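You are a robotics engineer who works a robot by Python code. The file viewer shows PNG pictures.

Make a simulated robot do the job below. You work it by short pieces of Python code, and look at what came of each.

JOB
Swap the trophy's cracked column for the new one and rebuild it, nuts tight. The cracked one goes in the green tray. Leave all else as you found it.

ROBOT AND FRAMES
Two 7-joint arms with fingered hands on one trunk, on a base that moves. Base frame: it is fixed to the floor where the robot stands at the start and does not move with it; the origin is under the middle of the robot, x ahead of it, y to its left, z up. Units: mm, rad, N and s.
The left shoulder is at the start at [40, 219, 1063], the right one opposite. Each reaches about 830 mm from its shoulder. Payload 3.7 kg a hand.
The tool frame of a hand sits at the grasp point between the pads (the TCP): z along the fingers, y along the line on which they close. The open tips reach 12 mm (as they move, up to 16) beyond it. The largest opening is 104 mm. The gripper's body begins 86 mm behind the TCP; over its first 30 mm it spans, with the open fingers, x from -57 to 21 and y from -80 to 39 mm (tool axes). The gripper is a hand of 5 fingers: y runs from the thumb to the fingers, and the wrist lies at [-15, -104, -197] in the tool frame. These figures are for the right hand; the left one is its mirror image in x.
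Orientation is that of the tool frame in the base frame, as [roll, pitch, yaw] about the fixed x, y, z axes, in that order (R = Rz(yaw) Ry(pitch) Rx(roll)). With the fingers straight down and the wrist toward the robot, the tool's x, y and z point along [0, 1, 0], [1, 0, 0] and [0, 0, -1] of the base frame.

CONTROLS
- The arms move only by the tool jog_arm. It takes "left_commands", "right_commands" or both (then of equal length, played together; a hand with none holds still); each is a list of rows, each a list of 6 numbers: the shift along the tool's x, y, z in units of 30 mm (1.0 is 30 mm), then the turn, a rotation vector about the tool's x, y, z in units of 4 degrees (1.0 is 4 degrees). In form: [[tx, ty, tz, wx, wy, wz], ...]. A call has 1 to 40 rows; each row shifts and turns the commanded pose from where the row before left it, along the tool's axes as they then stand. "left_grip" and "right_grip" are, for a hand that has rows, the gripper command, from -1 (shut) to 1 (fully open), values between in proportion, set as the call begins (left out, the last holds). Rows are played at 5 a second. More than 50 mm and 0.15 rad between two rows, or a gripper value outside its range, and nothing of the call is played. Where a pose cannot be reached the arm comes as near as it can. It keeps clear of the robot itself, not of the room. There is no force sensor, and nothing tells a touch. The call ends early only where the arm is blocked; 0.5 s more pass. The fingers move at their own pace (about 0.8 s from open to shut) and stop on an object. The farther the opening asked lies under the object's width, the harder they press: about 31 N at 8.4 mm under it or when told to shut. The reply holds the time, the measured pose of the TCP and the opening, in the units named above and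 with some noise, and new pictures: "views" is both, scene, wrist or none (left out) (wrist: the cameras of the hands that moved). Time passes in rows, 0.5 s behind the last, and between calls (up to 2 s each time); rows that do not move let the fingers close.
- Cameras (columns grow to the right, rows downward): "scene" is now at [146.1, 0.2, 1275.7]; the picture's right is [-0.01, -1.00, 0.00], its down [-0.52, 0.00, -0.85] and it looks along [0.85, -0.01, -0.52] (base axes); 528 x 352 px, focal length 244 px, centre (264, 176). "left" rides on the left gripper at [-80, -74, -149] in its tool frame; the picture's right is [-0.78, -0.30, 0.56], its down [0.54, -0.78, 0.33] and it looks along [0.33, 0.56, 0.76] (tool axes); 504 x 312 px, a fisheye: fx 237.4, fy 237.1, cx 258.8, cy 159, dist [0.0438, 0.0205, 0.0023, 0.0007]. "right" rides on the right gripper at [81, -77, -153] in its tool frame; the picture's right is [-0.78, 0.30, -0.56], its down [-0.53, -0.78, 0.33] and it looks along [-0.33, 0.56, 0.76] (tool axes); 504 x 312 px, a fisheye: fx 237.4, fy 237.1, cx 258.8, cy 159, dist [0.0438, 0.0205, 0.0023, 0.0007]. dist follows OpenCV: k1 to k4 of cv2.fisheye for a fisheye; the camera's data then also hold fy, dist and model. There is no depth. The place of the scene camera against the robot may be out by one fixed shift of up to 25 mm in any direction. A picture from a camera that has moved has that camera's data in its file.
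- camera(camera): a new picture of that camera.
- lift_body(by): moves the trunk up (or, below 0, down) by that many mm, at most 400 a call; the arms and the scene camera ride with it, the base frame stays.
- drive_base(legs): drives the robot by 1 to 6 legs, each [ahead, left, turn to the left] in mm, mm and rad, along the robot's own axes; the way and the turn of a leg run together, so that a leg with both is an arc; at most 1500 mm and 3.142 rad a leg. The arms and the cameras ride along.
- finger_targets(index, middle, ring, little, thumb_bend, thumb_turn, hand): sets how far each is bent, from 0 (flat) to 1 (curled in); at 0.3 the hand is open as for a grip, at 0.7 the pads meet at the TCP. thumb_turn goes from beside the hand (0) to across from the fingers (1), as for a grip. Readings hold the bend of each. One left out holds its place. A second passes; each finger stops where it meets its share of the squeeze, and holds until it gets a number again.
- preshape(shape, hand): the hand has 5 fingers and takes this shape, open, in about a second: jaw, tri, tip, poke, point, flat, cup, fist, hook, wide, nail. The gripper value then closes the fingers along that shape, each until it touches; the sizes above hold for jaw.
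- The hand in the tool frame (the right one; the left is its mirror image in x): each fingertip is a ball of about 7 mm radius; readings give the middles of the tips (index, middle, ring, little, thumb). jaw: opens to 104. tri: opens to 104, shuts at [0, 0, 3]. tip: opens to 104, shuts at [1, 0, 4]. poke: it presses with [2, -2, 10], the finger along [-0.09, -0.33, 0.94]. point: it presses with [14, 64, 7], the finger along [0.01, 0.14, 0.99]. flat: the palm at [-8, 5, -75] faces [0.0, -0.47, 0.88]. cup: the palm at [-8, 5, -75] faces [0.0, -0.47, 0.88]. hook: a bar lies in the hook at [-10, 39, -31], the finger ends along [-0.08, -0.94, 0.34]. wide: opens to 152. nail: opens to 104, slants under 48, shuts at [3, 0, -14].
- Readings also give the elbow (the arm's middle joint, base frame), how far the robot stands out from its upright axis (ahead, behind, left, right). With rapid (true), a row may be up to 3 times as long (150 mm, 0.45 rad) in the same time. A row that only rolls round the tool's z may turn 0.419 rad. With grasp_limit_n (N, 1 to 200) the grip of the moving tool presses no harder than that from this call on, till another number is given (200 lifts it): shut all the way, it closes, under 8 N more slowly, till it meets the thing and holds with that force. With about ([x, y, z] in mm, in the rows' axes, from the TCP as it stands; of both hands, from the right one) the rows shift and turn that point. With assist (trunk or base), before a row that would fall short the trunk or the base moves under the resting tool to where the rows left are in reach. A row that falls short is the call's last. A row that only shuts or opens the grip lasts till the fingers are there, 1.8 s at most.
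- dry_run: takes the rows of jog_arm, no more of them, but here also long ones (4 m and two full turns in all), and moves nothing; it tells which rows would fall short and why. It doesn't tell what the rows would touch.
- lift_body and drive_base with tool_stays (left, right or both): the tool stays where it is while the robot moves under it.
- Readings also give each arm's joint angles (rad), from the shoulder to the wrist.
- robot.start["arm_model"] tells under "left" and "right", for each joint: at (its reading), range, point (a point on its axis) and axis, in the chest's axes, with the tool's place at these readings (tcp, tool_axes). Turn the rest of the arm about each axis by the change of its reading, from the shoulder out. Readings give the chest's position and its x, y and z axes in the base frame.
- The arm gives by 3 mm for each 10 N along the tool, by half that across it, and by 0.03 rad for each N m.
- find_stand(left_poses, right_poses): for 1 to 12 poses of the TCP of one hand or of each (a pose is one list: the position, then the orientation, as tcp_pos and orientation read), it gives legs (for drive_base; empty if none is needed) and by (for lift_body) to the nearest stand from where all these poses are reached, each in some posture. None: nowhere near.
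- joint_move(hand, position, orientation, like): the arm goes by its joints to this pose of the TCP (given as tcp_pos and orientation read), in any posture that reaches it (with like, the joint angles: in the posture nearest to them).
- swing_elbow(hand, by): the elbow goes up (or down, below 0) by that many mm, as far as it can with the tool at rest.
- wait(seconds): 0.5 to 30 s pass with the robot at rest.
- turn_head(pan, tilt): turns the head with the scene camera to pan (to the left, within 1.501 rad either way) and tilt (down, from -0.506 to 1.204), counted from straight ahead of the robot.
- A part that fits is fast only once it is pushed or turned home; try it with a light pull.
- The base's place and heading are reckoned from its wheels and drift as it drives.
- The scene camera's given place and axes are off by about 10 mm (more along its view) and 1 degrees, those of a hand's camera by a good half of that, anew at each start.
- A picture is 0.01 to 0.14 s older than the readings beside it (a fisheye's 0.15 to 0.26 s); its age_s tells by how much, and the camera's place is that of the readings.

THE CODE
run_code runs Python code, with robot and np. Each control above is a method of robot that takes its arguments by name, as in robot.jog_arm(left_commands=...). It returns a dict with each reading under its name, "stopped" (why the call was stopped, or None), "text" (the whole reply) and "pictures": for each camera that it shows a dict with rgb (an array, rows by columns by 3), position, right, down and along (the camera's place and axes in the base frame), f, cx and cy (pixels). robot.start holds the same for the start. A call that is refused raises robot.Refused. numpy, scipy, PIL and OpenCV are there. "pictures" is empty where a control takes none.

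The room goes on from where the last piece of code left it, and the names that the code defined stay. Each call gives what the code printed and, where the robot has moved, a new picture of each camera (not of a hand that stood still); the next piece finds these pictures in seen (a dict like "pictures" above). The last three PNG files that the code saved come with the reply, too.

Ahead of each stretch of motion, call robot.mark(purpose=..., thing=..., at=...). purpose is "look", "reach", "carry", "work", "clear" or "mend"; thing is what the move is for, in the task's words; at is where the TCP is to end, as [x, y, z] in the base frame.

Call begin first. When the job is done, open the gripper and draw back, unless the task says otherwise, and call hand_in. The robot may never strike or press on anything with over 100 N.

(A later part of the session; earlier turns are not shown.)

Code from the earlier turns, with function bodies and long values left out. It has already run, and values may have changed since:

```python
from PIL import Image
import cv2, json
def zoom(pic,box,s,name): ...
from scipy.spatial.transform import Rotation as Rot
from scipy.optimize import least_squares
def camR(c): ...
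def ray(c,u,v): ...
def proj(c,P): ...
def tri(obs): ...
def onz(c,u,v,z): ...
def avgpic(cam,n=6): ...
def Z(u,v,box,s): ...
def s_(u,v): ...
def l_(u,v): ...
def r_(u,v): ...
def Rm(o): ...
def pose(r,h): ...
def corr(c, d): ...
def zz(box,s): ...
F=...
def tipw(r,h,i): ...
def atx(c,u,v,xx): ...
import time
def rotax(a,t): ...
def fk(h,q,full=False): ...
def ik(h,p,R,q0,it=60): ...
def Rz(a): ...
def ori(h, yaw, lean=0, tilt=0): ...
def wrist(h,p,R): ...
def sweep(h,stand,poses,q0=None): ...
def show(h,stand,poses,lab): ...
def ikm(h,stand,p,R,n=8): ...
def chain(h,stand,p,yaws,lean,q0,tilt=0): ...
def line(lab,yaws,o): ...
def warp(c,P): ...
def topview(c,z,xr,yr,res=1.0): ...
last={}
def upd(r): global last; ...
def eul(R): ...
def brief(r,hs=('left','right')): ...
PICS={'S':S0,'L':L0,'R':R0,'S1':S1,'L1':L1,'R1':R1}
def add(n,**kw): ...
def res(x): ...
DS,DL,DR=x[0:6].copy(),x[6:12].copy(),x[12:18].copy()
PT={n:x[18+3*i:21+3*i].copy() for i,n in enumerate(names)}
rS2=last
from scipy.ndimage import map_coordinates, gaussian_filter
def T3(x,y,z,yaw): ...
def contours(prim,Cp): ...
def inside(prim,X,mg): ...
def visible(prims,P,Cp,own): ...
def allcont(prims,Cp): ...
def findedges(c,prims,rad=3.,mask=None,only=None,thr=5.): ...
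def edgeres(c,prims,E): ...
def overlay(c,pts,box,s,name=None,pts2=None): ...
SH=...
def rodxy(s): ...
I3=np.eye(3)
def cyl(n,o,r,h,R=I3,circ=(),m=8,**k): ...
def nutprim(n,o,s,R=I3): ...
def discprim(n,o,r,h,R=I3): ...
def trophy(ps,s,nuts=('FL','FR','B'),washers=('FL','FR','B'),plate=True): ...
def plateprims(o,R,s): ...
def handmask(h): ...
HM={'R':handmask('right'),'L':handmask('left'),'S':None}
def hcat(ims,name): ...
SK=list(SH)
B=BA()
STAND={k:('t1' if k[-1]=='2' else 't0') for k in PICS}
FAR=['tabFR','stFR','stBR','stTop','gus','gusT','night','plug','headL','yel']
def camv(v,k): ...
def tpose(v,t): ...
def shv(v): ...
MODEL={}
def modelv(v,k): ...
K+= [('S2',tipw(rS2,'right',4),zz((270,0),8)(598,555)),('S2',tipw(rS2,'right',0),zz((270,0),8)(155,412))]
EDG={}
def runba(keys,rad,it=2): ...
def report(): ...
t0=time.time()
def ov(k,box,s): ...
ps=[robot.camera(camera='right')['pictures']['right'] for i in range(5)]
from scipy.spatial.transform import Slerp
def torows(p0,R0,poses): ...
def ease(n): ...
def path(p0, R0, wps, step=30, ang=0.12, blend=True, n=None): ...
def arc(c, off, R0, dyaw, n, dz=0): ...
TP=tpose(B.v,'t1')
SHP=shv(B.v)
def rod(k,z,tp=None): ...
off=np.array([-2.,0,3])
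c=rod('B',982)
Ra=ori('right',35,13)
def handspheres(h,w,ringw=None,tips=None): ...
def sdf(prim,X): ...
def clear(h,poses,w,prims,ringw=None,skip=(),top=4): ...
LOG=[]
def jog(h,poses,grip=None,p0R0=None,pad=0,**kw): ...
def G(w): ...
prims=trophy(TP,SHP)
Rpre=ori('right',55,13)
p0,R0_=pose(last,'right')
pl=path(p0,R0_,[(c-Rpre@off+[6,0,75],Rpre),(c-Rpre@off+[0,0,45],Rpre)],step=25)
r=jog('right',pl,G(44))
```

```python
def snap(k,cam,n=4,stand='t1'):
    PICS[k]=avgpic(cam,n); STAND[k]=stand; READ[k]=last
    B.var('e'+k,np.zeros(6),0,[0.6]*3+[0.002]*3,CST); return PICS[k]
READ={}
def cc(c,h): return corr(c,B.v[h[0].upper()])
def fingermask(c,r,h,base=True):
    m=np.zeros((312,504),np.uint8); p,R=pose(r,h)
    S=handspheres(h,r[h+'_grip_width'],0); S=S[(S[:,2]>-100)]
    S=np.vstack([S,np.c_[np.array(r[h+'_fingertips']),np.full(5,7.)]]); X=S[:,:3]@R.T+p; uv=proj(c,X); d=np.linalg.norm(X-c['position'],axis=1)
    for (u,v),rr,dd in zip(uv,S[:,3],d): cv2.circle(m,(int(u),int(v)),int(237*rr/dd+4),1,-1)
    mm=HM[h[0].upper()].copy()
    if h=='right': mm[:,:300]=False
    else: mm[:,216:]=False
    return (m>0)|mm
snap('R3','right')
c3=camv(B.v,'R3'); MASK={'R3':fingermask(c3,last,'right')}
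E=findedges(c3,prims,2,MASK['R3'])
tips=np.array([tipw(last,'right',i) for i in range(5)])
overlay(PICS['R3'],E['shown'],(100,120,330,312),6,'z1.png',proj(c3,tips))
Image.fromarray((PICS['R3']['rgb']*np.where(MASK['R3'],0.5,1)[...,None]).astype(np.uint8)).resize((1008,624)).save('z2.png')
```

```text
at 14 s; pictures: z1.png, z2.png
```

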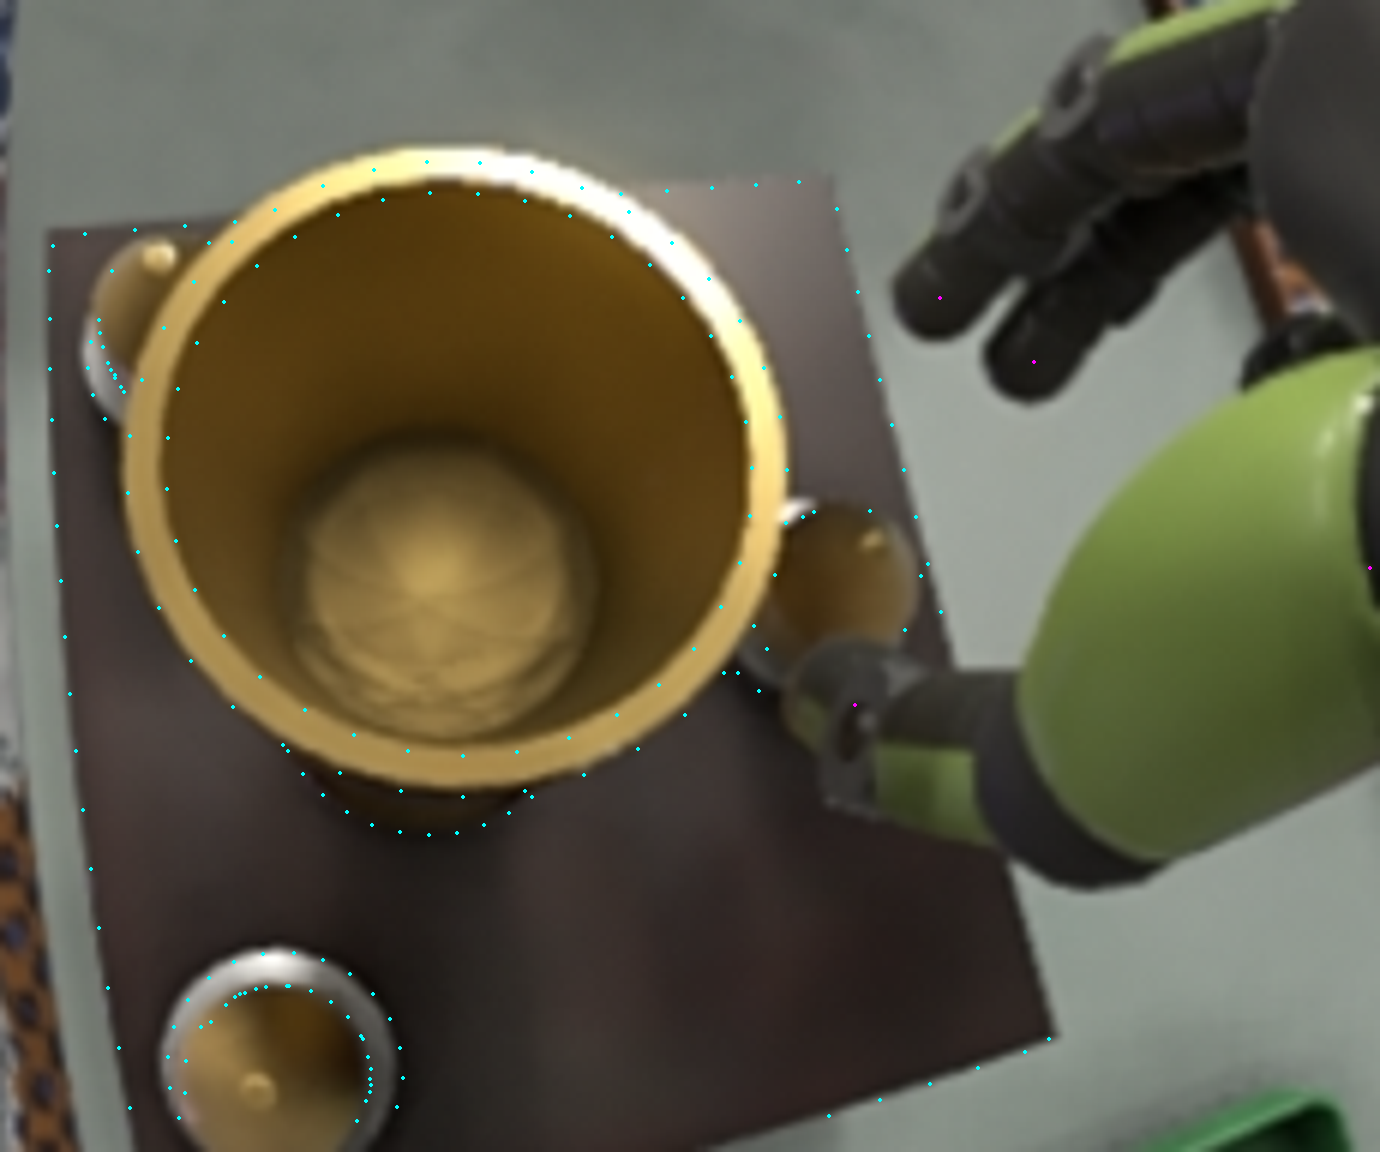

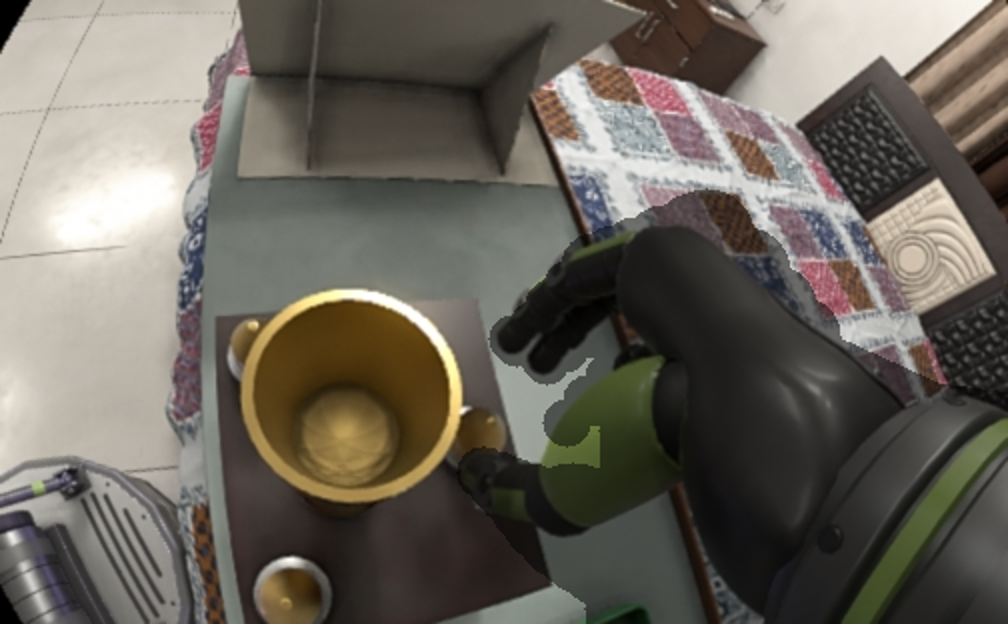

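```python
z3=zz((100,120),6)
K+=[('R3',tips[0],z3(938,296)),('R3',tips[1],z3(1030,358))]
def runba(keys,rad,it=2,re=None):
    bl=[]
    for k in keys:
        if re is None or k in re or k not in EDG: EDG[k]=findedges(camv(B.v,k),modelv(B.v,k),rad,MASK.get(k,HM[k[0]]))
        E=EDG[k]
        bl.append(([k[0],'e'+k,'sh','tz',STAND[k]]+EXTRA.get(k,[]),(lambda v,k=k,E=E:edgeres(camv(v,k),modelv(v,k),E)/0.4),0.25))
    for n in FAR:
        for k in F[n]: bl.append(([k[0],'e'+k,n],(lambda v,k=k,n=n:(proj(camv(v,k),v[n])-F[n][k])/0.7),1))
    for k,P,uv in K: bl.append(([k[0],'e'+k],(lambda v,k=k,P=P,uv=uv:(proj(camv(v,k),P)-uv)/(0.7 if k in READ else 1.5)),1))
    B.solve(bl,it); print(dict(zip(keys,B.rms)))
EXTRA={}
def report():
    for k in 'SLR': print(k,B.v[k][:3],np.round(np.degrees(B.v[k][3:]),2).tolist(),'sd',B.sd[k][:3])
    print({k:round(float(v),1) for k,v in shv(B.v).items()})
    for t in [n for n in B.v if n[0]=='t' and n[1:].isdigit()]: print(t,tpose(B.v,t)[:3],round(np.degrees(B.v[t][2]),2),B.sd[t],B.sd['tz'])
for rad in (3.5,2): runba(list(PICS),rad,2,re=['R3'])
report(); print(B.v['eR3'][:3],B.v['eR3'][3:]*1000)
TP=tpose(B.v,'t1'); SHP=shv(B.v); prims=trophy(TP,SHP); print([rod(k,0) for k in ('FL','FR','B')])
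```

```text
{'S': 0.59, 'L': 0.68, 'R': 0.5, 'S1': 0.56, 'L1': 0.59, 'R1': 0.68, 'S2': 0.58, 'R2': 0.42, 'L2': 0.3, 'R3': 0.52}
{'S': 0.59, 'L': 0.7, 'R': 0.49, 'S1': 0.56, 'L1': 0.59, 'R1': 0.67, 'S2': 0.58, 'R2': 0.42, 'L2': 0.32, 'R3': 0.34}
S [ -6.9 -18.5   9.1] [0.21, 1.62, 0.15] sd [1.4 1.3 1.3]
L [  1.2   7.1 -17.7] [-0.03, -0.02, 0.13] sd [0.9 1.  1.3]
R [ 6.   0.2 -1.6] [0.05, -0.44, -0.18] sd [0.6 0.6 1.1]
{'bx0': -78.9, 'bx1': 101.3, 'by': 98.4, 'bh': 30.2, 'px0': -57.7, 'px1': 91.2, 'py': 84.4, 'pz': 192.6, 'pt': 11.1, 'rr': 65.8, 'rc': 17.4, 'hred': 60.8, 'hring': 3.4, 'rring': 22.8, 'hblue': 62.0, 'rw': 17.4, 'hw': 9.2, 'n0': 12.8, 'n1': 12.9, 'n2': 12.2, 'n3': 7.0, 'nh': 34.0, 'cupz': 311.6, 'cupr': 28.9, 'cupi': 25.7, 'footr': 25.8}
t0 [701.  110.5 770.1] 0.11 [1.2 0.6 0. ] [1.6]
t1 [702.5 109.3 770.1] 0.02 [0.7 0.5 0. ] [1.6]
[-0.   0.5  0.5] [-0.   0.5 -0.5]
[array([669.6, 166.3,   0. ]), array([669.6,  52.3,   0. ]), array([768.3, 109.3,   0. ])]
at 14 s; pictures: none, as the robot has not moved
```

```python
off=np.array([0,1.1,3]); c=rod('B',982.5); Ra=ori('right',38,13)
robot.mark(purpose='reach',thing='rear nut of the trophy',at=(c-Ra@off).tolist())
p0,R0_=pose(last,'right')
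pl=path(p0,R0_,[(c-Ra@off,Ra)],step=12,ang=0.08)
print(clear('right',pl,44,prims,0))
r=jog('right',pl)
def hold(h,grip,n=1,**kw):
    r=upd(robot.jog_arm(**{h+'_commands':[[0]*6]*n,h+'_grip':grip},**kw)); LOG.append(r['text'])
    print(h,'grip ->',r[h+'_grip_width'],pose(r,h)[0],np.array(r[h+'_fingertips'])[[0,1,4]].tolist(),'t',r['t']); return r
rb=last
r=hold('right',-1)
def gripcentre(r,h):
    p,R=pose(r,h); T=np.array(r[h+'_fingertips'])[[0,1,4]]@R.T+p
    A=2*(T[1:,:2]-T[0,:2]); b=(T[1:,:2]**2).sum(1)-(T[0,:2]**2).sum(); xy=np.linalg.solve(A,b)
    return xy,np.linalg.norm(T[0,:2]-xy)-7,T[:,2]
print(gripcentre(r,'right'), r['right_bend'], r['right_orientation'], rb['right_orientation'])
```

```text
[(8.7, 'nutB', 4, [-28.0, 7.0, 0.0]), (8.9, 'washB', 4, [-28.0, 7.0, 0.0]), (9.4, 'plate', 4, [-28.0, 7.0, 0.0]), (11.0, 'cup', 4, [2.0, -49.0, -60.0])]
right 5 rows -> [768.7 108.5 984.1] err [ 0.8  0.4 -1.3] [ 0.1  0.2 -0.3] w 43.6 t 15.4
right grip -> 14.5 [770.2 107.9 984.8] [[9.4, 13.8, 4.3], [-5.5, 14.8, 4.1], [0.9, -18.4, 2.5]] t 17.3
(array([768.1, 108.6]), np.float64(10.18282346700364), array([982.7, 979.6, 982.6])) [0.64, 0.64, 0.99, 1.0, 0.61, 1.0] [3.142, -0.228, 2.229] [-3.14, -0.23, 2.228]
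at 17 s; pictures: scene, right
```

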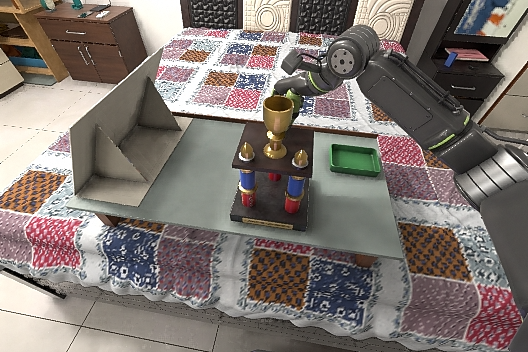

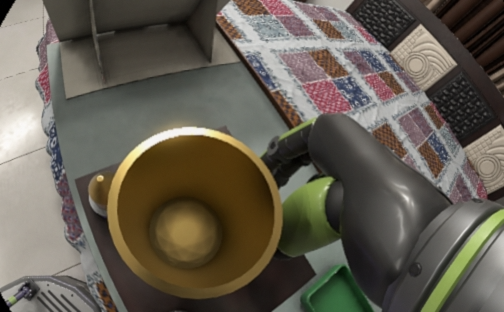

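```python
def fitpose(c,pm_fn,x0,rad=(4,2.5,1.5),mask=None,only=None,sig=None,steps=None,verbose=False):
    b=BA(); b.var('x',x0,None,sig,0.05 if steps is None else steps)
    for rd in rad:
        E=findedges(c,pm_fn(b.v['x']),rd,mask,only)
        b.solve([(['x'],lambda v:edgeres(c,pm_fn(v['x']),E)/0.4,0.25)],2)
    return b.v['x'],b.sd['x'],b.rms[0],len(E['idx'])
STATE=dict(nuts=['FL','FR','B'],washers=['FL','FR','B'],plate=True)
def loc(c,mask=None,rad=(4,2.5,1.5),x0=None,only=None):
    fn=lambda x:trophy([x[0],x[1],TP[2],x[2]],SHP,**STATE)
    x,sd,rms,n=fitpose(c,fn,[TP[0],TP[1],TP[3]] if x0 is None else x0,rad,mask,only,[10,10,0.1],[.05,.05,1e-4])
    print('trophy',x[:2],'yaw',round(np.degrees(x[2]),2),'sd',sd[:2].round(2).tolist(),rms,n); return x
def scene(n=2): return corr(avgpic('scene',n),B.v['S']+B.v['eS2'])
def wristpic(h,n=2):
    c=cc(avgpic(h,n),h); return c,fingermask(c,last,h)
loc(scene()); loc(*wristpic('right'))
def turn(h,dyaw,off,n,dz=0,grip=None,**kw):
    p,R=pose(last,h); return jog(h,arc(p+R@off,off,R,dyaw,n,dz),grip,**kw)
robot.mark(purpose='work',thing='unscrew the rear nut',at=(c-ori('right',115,13)@off).tolist())
offg=np.array([0.5,0.3,3])
r=turn('right',20,offg,4); print(gripcentre(r,'right'))
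loc(scene()); loc(*wristpic('right'))
```

```text
trophy [702.5 109.1] yaw -0.13 sd [0.18, 0.13] 0.59 535
trophy [703.2 108.9] yaw -0.1 sd [0.07, 0.09] 0.58 80
right 4 rows -> [770.2 108.2 984.6] err [-0.3  0.1 -0.2] [ 0.1 -0.4  0.2] w 15.2 t 18.7
(array([769. , 108.2]), np.float64(10.356453060787192), array([981.1, 979. , 983.9]))
trophy [702.4 109.2] yaw -0.07 sd [0.18, 0.13] 0.56 534
trophy [703.5 108.5] yaw 0.39 sd [0.1, 0.09] 0.77 115
at 19 s; pictures: scene, right
```

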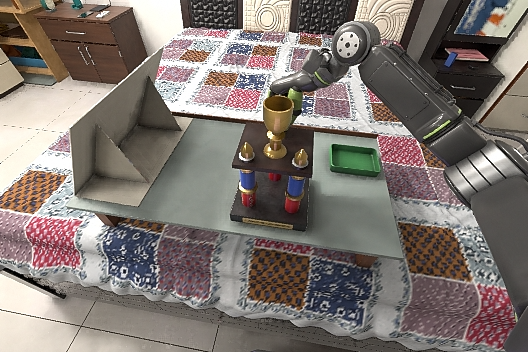

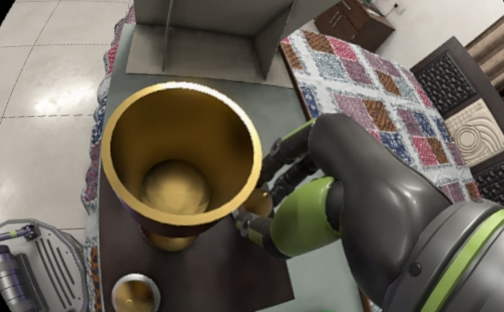

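```python
print(last['right_fingertips'])
r=turn('right',57,offg,9,0.5); print(gripcentre(r,'right'),r['right_fingertips'],r['right_joint angles'])
loc(scene()); cR,mR=wristpic('right'); loc(cR,mR)
overlay(cR,findedges(cR,prims,2,mR)['shown'],(170,130,340,270),8,'z1.png')
```

```text
[[2.9, 16.5, 4.3], [-12.3, 11.6, 3.0], [-24.9, -3.7, -65.8], [-37.0, -5.1, -70.6], [3.8, -17.7, 1.5]]
right 9 rows -> [766.1 108.3 985.1] err [-4.5 -1.   0. ] [-0.4  0.6  0.1] w 13.6 t 21.0
(array([766.6, 107.9]), np.float64(9.917806430606905), array([983.7, 978.7, 983. ])) [[9.1, 13.0, 3.7], [-8.7, 14.7, 4.5], [-24.9, -3.7, -65.8], [-37.0, -5.1, -70.6], [-5.3, -16.9, 0.8]] [1.497, 0.267, -0.89, 0.387, 1.614, -1.868, -1.299]
trophy [702.3 109.1] yaw -0.04 sd [0.18, 0.13] 0.57 536
trophy [702.2 108.4] yaw 0.48 sd [0.08, 0.08] 0.52 229
at 21 s; pictures: scene, right, z1.png
```

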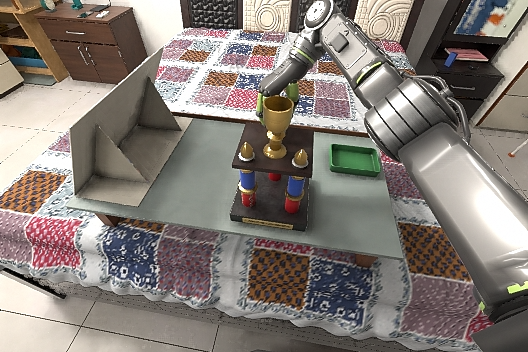

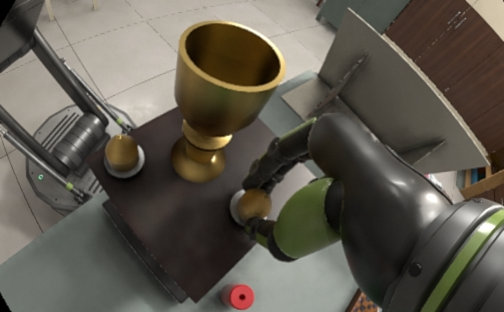

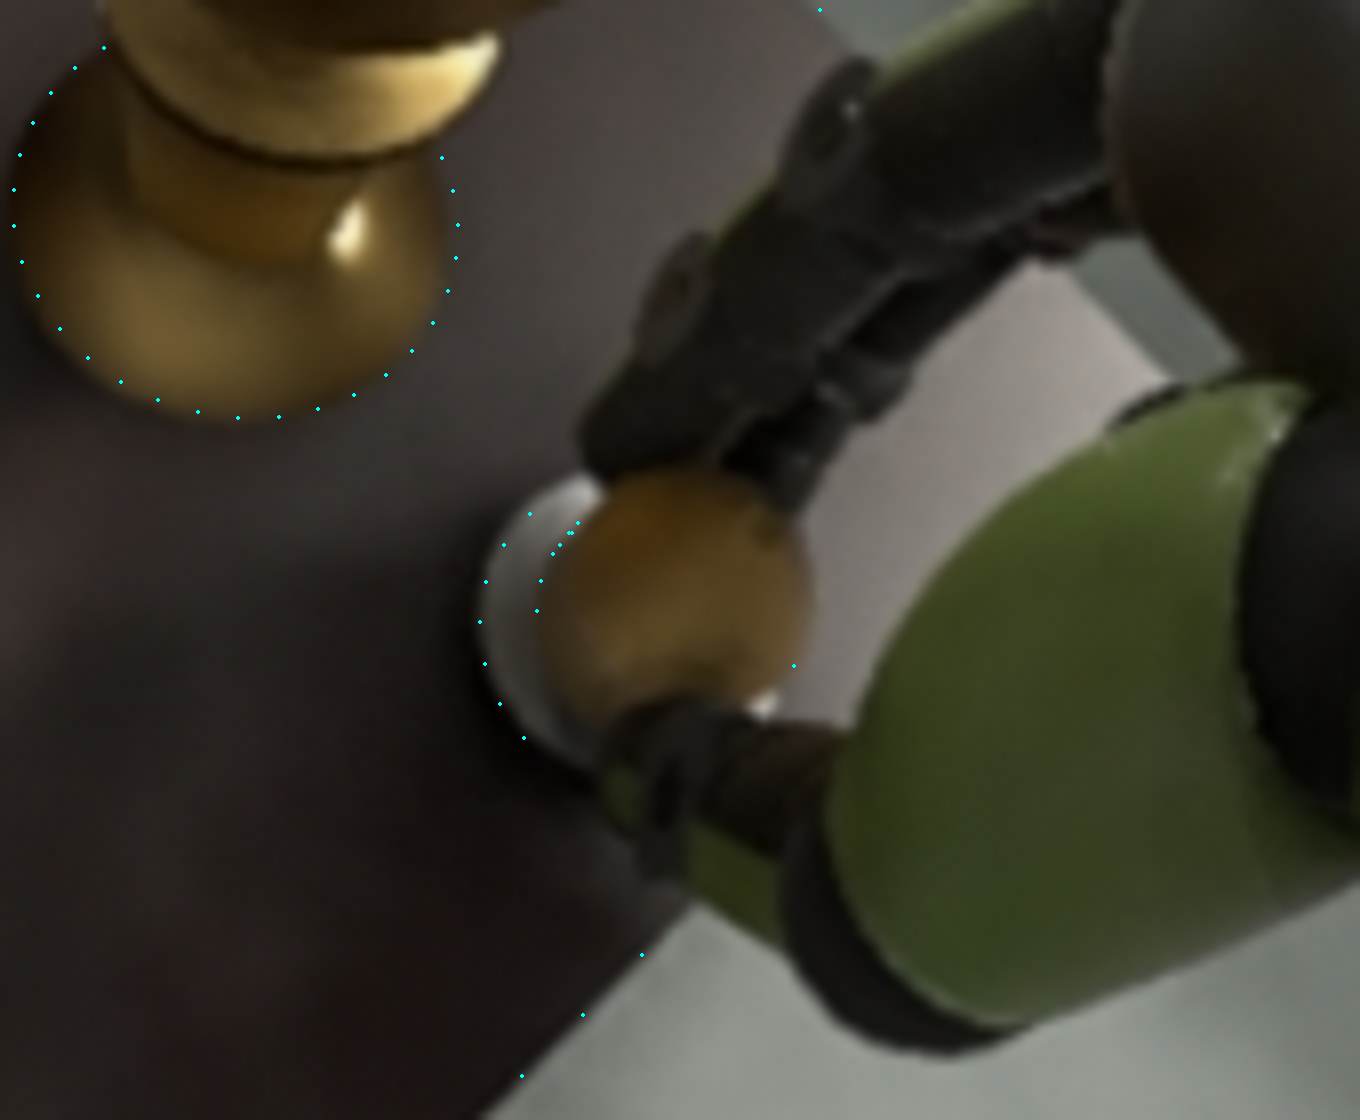

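```python
CMD={}
p,R=pose(rb,'right'); CMD['right']=arc(p+R@offg,offg,R,77,3,0.5)[-1]; print(CMD['right'][0])
def run(h,poses,grip=None,pre=0,pad=0,quiet=False,**kw):
    p0,R0=CMD[h]; rows=[[0]*6]*pre+torows(p0,R0,poses)+[[0]*6]*pad
    a={h+'_commands':rows}
    if grip is not None: a[h+'_grip']=grip
    r=upd(robot.jog_arm(**a,**kw)); LOG.append(r['text'])
    if poses: CMD[h]=poses[-1]
    p,R=pose(r,h)
    if not quiet: print(h,len(rows),'rows ->',p,'err',p-CMD[h][0],np.degrees(Rot.from_matrix(R@CMD[h][1].T).as_rotvec()),'w',r[h+'_grip_width'],'t',r['t'])
    return r
def sync(h): CMD[h]=pose(last,h)
def yawof(R): return np.degrees(np.arctan2(R[1,1],R[0,1]))
def swing(h,c,yaw,n,lean=13,off=off,dz=0):
    # from the commanded pose, round the vertical axis through c, to this yaw; offsets fade out on the way
    p0,R0=CMD[h]; R1=ori(h,yaw,lean); c0=p0+R0@off; sl=Slerp([0,1],Rot.from_matrix([R0,R1])); out=[]
    for f in ease(n):
        R=sl(min(f,1)).as_matrix(); out.append((c0+(c+[0,0,dz]-c0)*f-R@off,R))
    return out
def nutfit(c,mask,k,z0,show=None,fixxy=True):
    base=[pm for pm in trophy(TP,SHP,**STATE) if pm[1]!='nut'+k]; a=rod(k,0)
    fn=lambda x:base+[nutprim('nut'+k,x,SHP)]
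    x,sd,rms,n=fitpose(c,fn,[a[0],a[1],z0],(3,2,1.5),mask,lambda s:s=='nut'+k,[0.3,0.3,5] if fixxy else [3,3,5])
    print('nut',k,x,'sd',sd,rms,n)
    if show:
        u,v=proj(c,x+[0,0,12]); overlay(c,findedges(c,fn(x),1.5,mask,lambda s:s[-len(k):]==k)['shown'],(int(u)-45,int(v)-45,int(u)+45,int(v)+45),8,show)
    return x
ZW=TP[2]+SHP['pz']+SHP['hw']; print(ZW)
r=run('right',swing('right',rod('B',983),38,10),G(40),pre=1); print(r['right_fingertips'])
loc(scene())
```

```text
[769.4 109.8 984.6]
971.8698515556497
right 11 rows -> [766.9 107.5 986.2] err [-1.  -0.6  0.3] [0.7 0.2 0.3] w 41.0 t 24.4
[[9.0, 27.7, 3.7], [-8.5, 27.2, 3.9], [-25.2, -6.7, -54.8], [-36.2, -8.8, -61.7], [0.2, -27.6, 3.9]]
trophy [702.3 109.2] yaw -0.03 sd [0.18, 0.13] 0.6 537
at 24 s; pictures: scene, right
```

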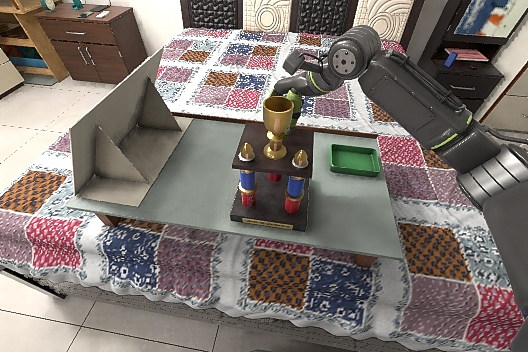

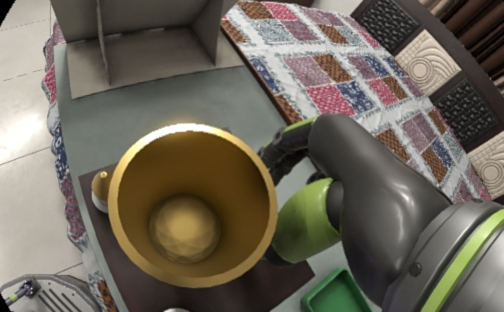

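```python
nutfit(cR,mR,'B',ZW,'z2.png')
r=run('right',swing('right',rod('B',983),110,10,dz=0.7),-1,pre=2); print(gripcentre(r,'right'),np.array(r['right_fingertips'])[[0,1,4]].tolist())
cR,mR=wristpic('right'); loc(scene()); nutfit(cR,mR,'B',ZW,'z1.png')
```

```text
nut B [768.4 109.3 971.7] sd [0.2 0.3 2.7] 0.35 8
right 12 rows -> [767.6 107.3 986.8] err [-1.7 -1.2  0.2] [0.6 0.4 0.3] w 14.8 t 28.0
(array([767.2, 108.2]), np.float64(10.024385228503629), array([985.5, 981.6, 984.3])) [[9.8, 14.5, 3.8], [-9.6, 15.6, 3.3], [0.8, -16.0, 2.6]]
trophy [702.3 109.4] yaw -0.01 sd [0.18, 0.13] 0.59 535
nut B [768.1 109.3 971.6] sd [0.2 0.3 2. ] 1.14 11
at 28 s; pictures: scene, right, z2.png, z1.png
```

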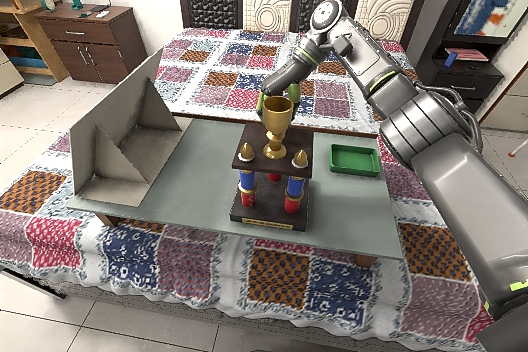

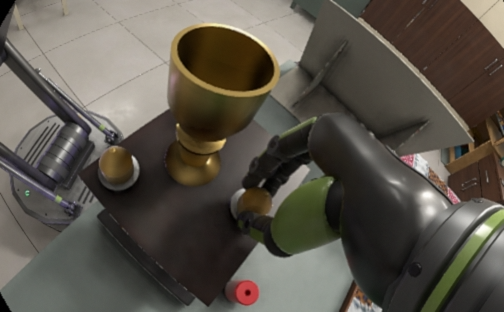

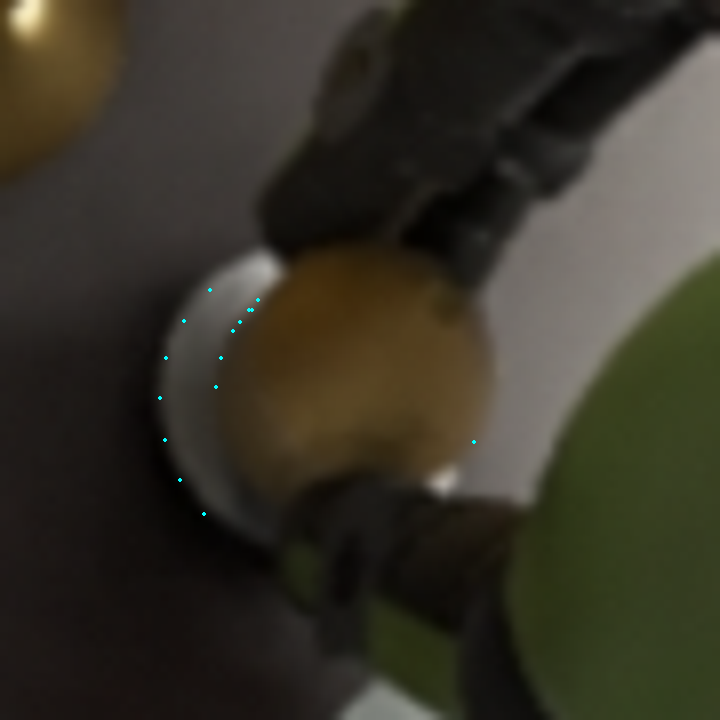

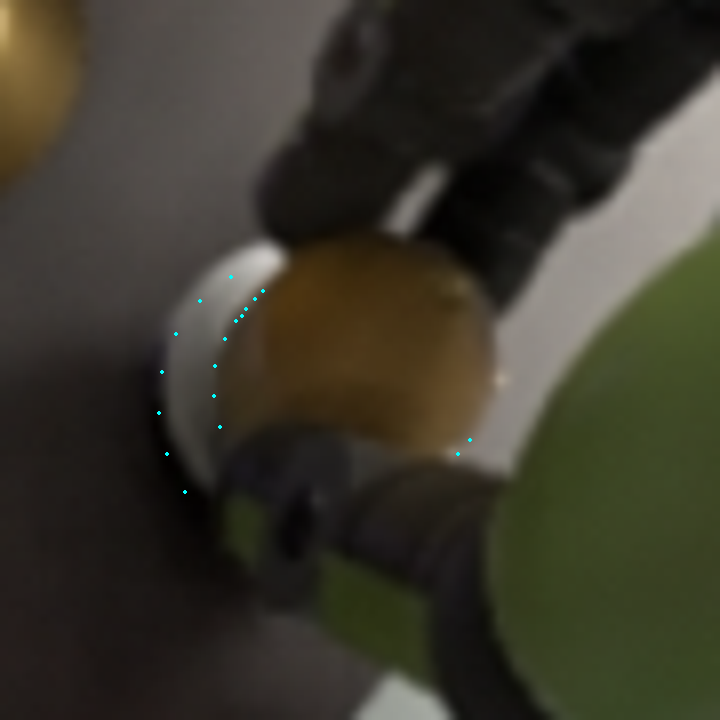

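```python
def run2(pl,pr,gl=None,gr=None,prel=0,prer=0,**kw):
    rl=[[0]*6]*prel+torows(*CMD['left'],pl); rr=[[0]*6]*prer+torows(*CMD['right'],pr); n=max(len(rl),len(rr))
    a=dict(left_commands=rl+[[0]*6]*(n-len(rl)),right_commands=rr+[[0]*6]*(n-len(rr)))
    if gl is not None: a['left_grip']=gl
    if gr is not None: a['right_grip']=gr
    r=upd(robot.jog_arm(**a,**kw)); LOG.append(r['text'])
    for h,q in (('left',pl),('right',pr)):
        if q: CMD[h]=q[-1]
        p,R=pose(r,h); print(h,n,'rows ->',p,'err',p-CMD[h][0],np.degrees(Rot.from_matrix(R@CMD[h][1].T).as_rotvec()),'w',r[h+'_grip_width'],'t',r['t'])
    return r
STANDBOX=[('box','easel',I3,np.array([840,545,895.]),[220,50,135]),('box','easelfoot',I3,np.array([840,520,790.]),[220,60,25]),('box','table',I3,np.array([825,220,750.]),[235,450,20])]
sync('left')
WL=(np.array([690,290,1010.]),ori('left',-50,13))
pl=path(*CMD['left'],[(np.array([600,370,1080.]),ori('left',-30,9)),WL],step=40,ang=0.13)
print(len(pl),clear('left',pl,60,prims+STANDBOX,0))
print(robot.dry_run(left_commands=torows(*CMD['left'],pl))['text'])
def camat(h,p,R):
    c=dict(PICS[h[0].upper()]); p0,R0=pose(robot.start,h); D=R@R0.T
    c['position']=p+D@(np.array(c['position'])-p0)
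    for k in ('right','down','along'): c[k]=D@np.array(c[k])
    return cc(c,h)
cl=camat('left',*WL); print(cl['position'],proj(cl,[rod(k,985) for k in ('FL','FR','B')]))
```

```text
13 [(71.5, 'plate', 12, [-6.0, 37.0, 3.0]), (82.3, 'nutFL', 12, [-6.0, 37.0, 3.0]), (82.4, 'easel', 6, [43.0, 7.0, -19.0]), (84.6, 'washFL', 12, [-6.0, 37.0, 3.0])]
every row is in reach
left fingertips at the last pose, as now bent (base frame): [[723.0, 243.0, 1011.0], [736.0, 252.0, 1006.0], [750.0, 263.0, 1006.0], [762.0, 277.0, 1021.0], [652.0, 336.0, 1010.0]]
[ 599.8  329.7 1183.9] [[321.9  97.7]
 [338.1  35.3]
 [260.8  63.8]]
at 28 s; pictures: scene
```

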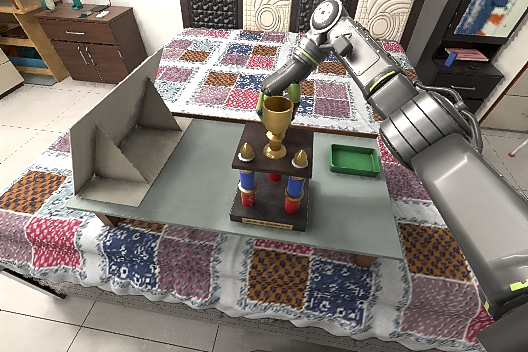

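```python
WL=(np.array([690,280,975.]),ori('left',-50,13))
pl=path(*CMD['left'],[(np.array([600,370,1070.]),ori('left',-30,9)),WL],step=40,ang=0.13)
print(clear('left',pl,104,prims+STANDBOX))
robot.mark(purpose='reach',thing='front left nut (left hand), next stroke on the rear nut (right hand)',at=WL[0].tolist())
r=run2(pl,swing('right',rod('B',983.5),38,10),gr=G(40),prer=1)
cL,mL=wristpic('left',4); snap('L3','left'); loc(cL,mL)
E=findedges(cL,prims,2,mL); overlay(cL,E['shown'],(210,0,400,170),7,'z1.png')
```

```text
[(31.4, 'plate', 12, [-6.0, 59.0, 3.0]), (59.5, 'washFL', 12, [-6.0, 59.0, 3.0]), (60.6, 'easel', 4, [28.0, 59.0, 0.0]), (63.8, 'nutFL', 12, [-6.0, 59.0, 3.0])]
left 13 rows -> [689.7 279.9 977.5] err [-0.3 -0.1  2.5] [0.2 0.  0.2] w 103.7 t 31.5
right 13 rows -> [767.3 109.  985.8] err [-0.6  0.9 -0.6] [0.7 0.1 0.1] w 42.6 t 31.5
trophy [700.1 110.1] yaw -0.33 sd [0.1, 0.13] 0.95 465
at 32 s; pictures: scene, right, left, z1.png
```

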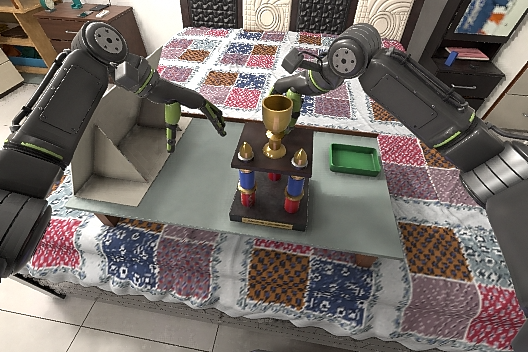

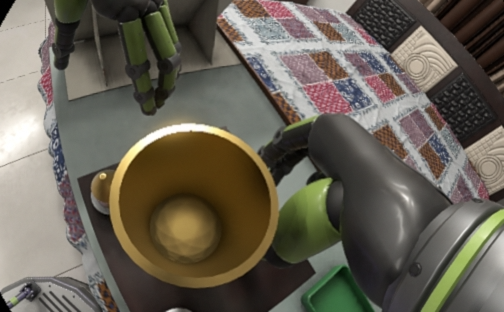

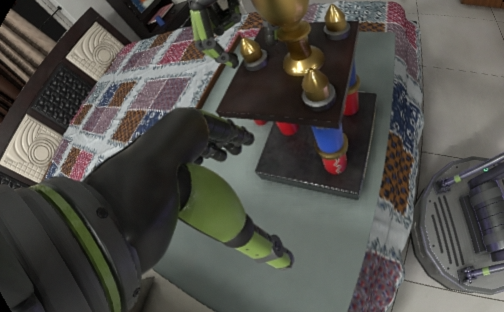

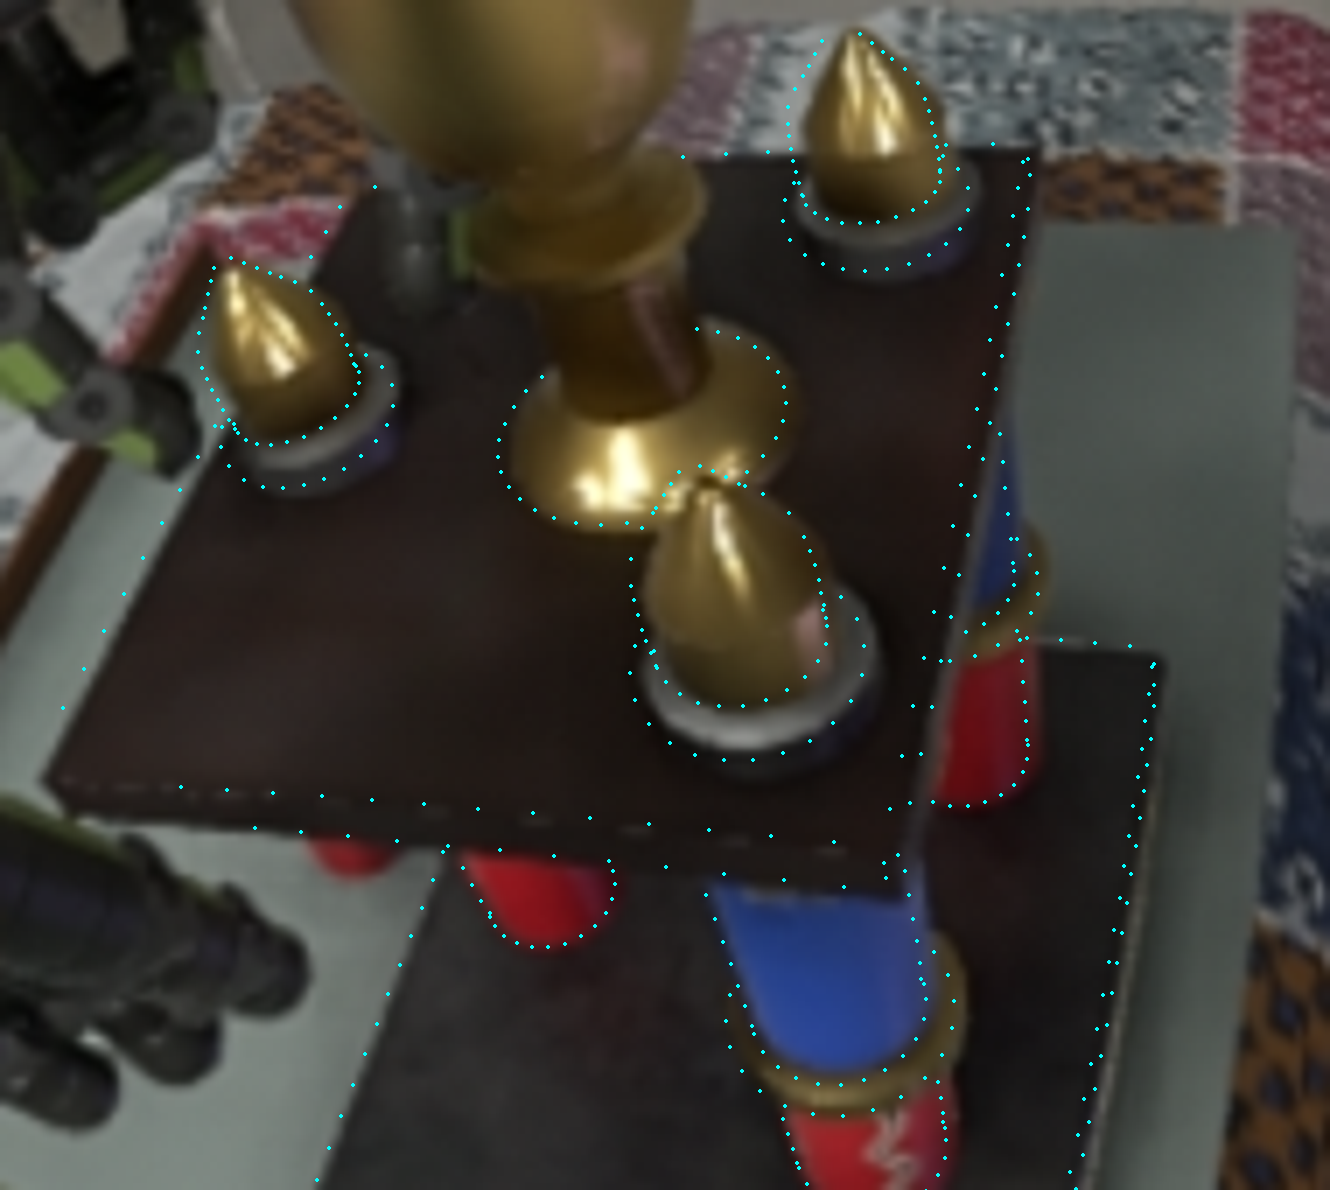

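```python
MASK['L3']=mL
for rad in (3.5,2,1.5): runba(list(PICS),rad,1,re=['L3'])
report(); print(B.v['eL3'][:3],B.v['eL3'][3:]*1000)
TP=tpose(B.v,'t1'); SHP=shv(B.v); prims=trophy(TP,SHP); ZW=TP[2]+SHP['pz']+SHP['hw']; print([rod(k,ZW) for k in ('FL','FR','B')])
cL=camv(B.v,'L3')
for k in ('FL','FR','B'): nutfit(cL,mL,k,ZW,None)
E=findedges(cL,prims,2,mL); overlay(cL,E['shown'],(225,0,365,120),10,'z1.png')
```

```text
{'S': 0.59, 'L': 0.7, 'R': 0.49, 'S1': 0.55, 'L1': 0.59, 'R1': 0.68, 'S2': 0.58, 'R2': 0.42, 'L2': 0.32, 'R3': 0.33, 'L3': 2.31}
{'S': 0.58, 'L': 0.72, 'R': 0.51, 'S1': 0.55, 'L1': 0.59, 'R1': 0.68, 'S2': 0.6, 'R2': 0.42, 'L2': 0.32, 'R3': 0.31, 'L3': 1.35}
{'S': 0.57, 'L': 0.71, 'R': 0.52, 'S1': 0.55, 'L1': 0.59, 'R1': 0.69, 'S2': 0.58, 'R2': 0.41, 'L2': 0.31, 'R3': 0.34, 'L3': 1.03}
S [ -7.5 -18.4   9.1] [0.23, 1.69, 0.21] sd [1.3 1.3 1.2]
L [  1.    7.3 -17.1] [0.02, -0.07, 0.09] sd [0.7 0.8 0.9]
R [ 5.6 -0.  -1.5] [-0.01, -0.37, -0.08] sd [0.6 0.6 0.9]
{'bx0': -78.9, 'bx1': 101.6, 'by': 98.6, 'bh': 30.4, 'px0': -57.6, 'px1': 91.2, 'py': 84.5, 'pz': 192.9, 'pt': 11.3, 'rr': 65.9, 'rc': 17.4, 'hred': 60.9, 'hring': 3.4, 'rring': 22.8, 'hblue': 62.0, 'rw': 17.4, 'hw': 9.2, 'n0': 12.8, 'n1': 12.9, 'n2': 12.2, 'n3': 7.2, 'nh': 33.8, 'cupz': 312.0, 'cupr': 28.9, 'cupi': 25.7, 'footr': 25.8}
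t0 [701.8 110.5 769.5] 0.02 [0.9 0.6 0. ] [1.4]
t1 [702.5 109.6 769.5] -0.14 [0.6 0.4 0. ] [1.4]
[-0.1 -0.   0.1] [-0.  -1.2 -1.1]
[array([669.7, 166.7, 971.6]), array([669.4,  52.6, 971.6]), array([768.3, 109.4, 971.6])]
nut FL [669.3 166.5 970.2] sd [0.2 0.3 0.5] 0.85 42
nut FR [668.9  52.5 971.3] sd [0.2 0.3 0.5] 0.86 40
nut B [768.1 109.2 971.4] sd [0.2 0.3 0.4] 0.66 40
at 32 s; pictures: z1.png
```

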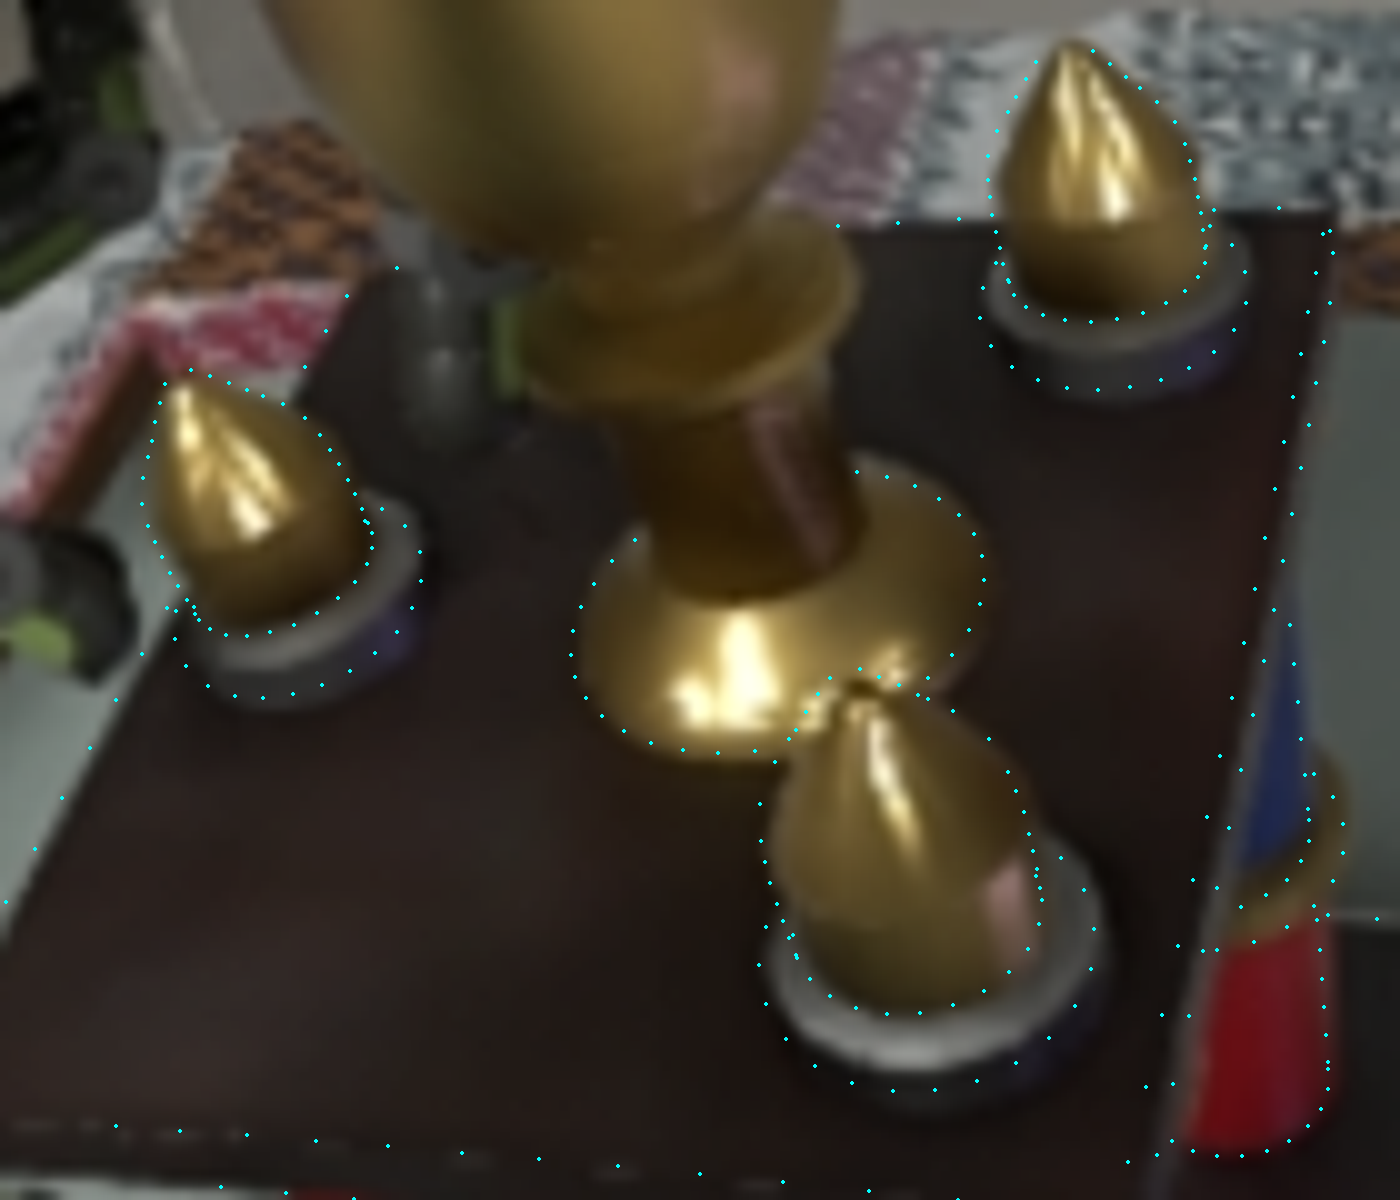

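```python
def regis(a,b,uv,rad,init=(0,0)):
    A=gaussian_filter(a['rgb'].astype(float),(0.6,0.6,0)); Bm=gaussian_filter(b['rgb'].astype(float),(0.6,0.6,0))
    Y,X=np.mgrid[-rad:rad+1,-rad:rad+1]; m=X**2+Y**2<=rad**2; X=X[m]+uv[0]; Y=Y[m]+uv[1]
    sm=lambda I,d:np.concatenate([map_coordinates(I[...,ch],[Y+d[1],X+d[0]],order=3,mode='nearest') for ch in range(3)])
    ref=sm(A,(0,0)); s=least_squares(lambda d:(sm(Bm,d[:2])*d[2]-ref)/10,[init[0],init[1],1.],loss='soft_l1',diff_step=None,x_scale=[1,1,0.05]); return s.x[:2],np.sqrt(2*s.cost/len(ref))
def rise(ref,now,k,z=20,rad=7):
    P=rod(k,ZW+z); uv=proj(ref,P); g=proj(ref,P+[0,0,1])-uv
    d,e=regis(ref,now,uv,rad); d0,e0=regis(ref,now,proj(ref,[TP[0],TP[1],ZW-5]),12)
    dd=d-d0; print('  nut',k,'rise %.2f mm, side %.2f px'%(dd@g/(g@g),(dd[0]*g[1]-dd[1]*g[0])/np.linalg.norm(g)),'ref shift',d0.round(2).tolist(),'fit %.1f'%e); return dd@g/(g@g)
REF=cL; TURNED={'B':149}
def tips3(r,h): return np.array(r[h+'_fingertips'])[[0,1,4]].tolist()
zc=983.5
for i in range(2):
    robot.mark(purpose='work',thing='unscrew the rear nut',at=rod('B',986).tolist())
    r=run('right',swing('right',rod('B',zc),110,10,dz=2),-1,pre=2); TURNED['B']+=72; print(TURNED,gripcentre(r,'right'),tips3(r,'right'))
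    cA,_=wristpic('left'); rise(REF,cA,'B')
    r=run('right',swing('right',rod('B',zc),38,10),G(40),pre=1)
    cB,_=wristpic('left'); rise(REF,cB,'B')
hcat([overlay(c_,None,(225,10,295,90),7) for c_ in (REF,cA,cB)],'z1.png'); loc(scene())
```

```text
right 12 rows -> [767.9 106.4 986.2] err [-1.4 -2.2 -2.2] [0.4 0.6 0.5] w 15.6 t 35.3
{'B': 221} (array([768.1, 107.5]), np.float64(10.396512477908693), array([984.9, 981.8, 984.1])) [[10.3, 14.0, 3.9], [-7.3, 17.3, 3.0], [0.4, -16.4, 2.1]]
  nut B rise 2.48 mm, side 8.77 px ref shift [-0.54, 0.69] fit 2.5
right 11 rows -> [766.2 107.5 986.5] err [-1.7 -0.7  0.1] [ 0.8 -0.1 -0. ] w 41.3 t 38.5
  nut B rise -0.30 mm, side -0.29 px ref shift [-0.71, 0.19] fit 0.8
right 12 rows -> [768.8 107.7 986.3] err [-0.5 -0.9 -2.1] [0.4 0.2 0.5] w 13.8 t 42.7
{'B': 293} (array([767.7, 108.1]), np.float64(9.612297509438338), array([984.8, 981. , 983.2])) [[11.6, 12.8, 4.3], [-6.9, 15.9, 4.0], [0.3, -15.9, 3.1]]
  nut B rise 0.54 mm, side -3.48 px ref shift [-0.19, 0.07] fit 2.3
right 11 rows -> [766.  108.2 986.9] err [-1.9  0.   0.5] [0.5 0.3 0.2] w 41.5 t 46.3
  nut B rise 0.38 mm, side -0.33 px ref shift [-0.69, 0.21] fit 0.9
trophy [702.3 109.7] yaw -0.13 sd [0.18, 0.13] 0.56 534
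at 46 s; pictures: scene, z1.png
```

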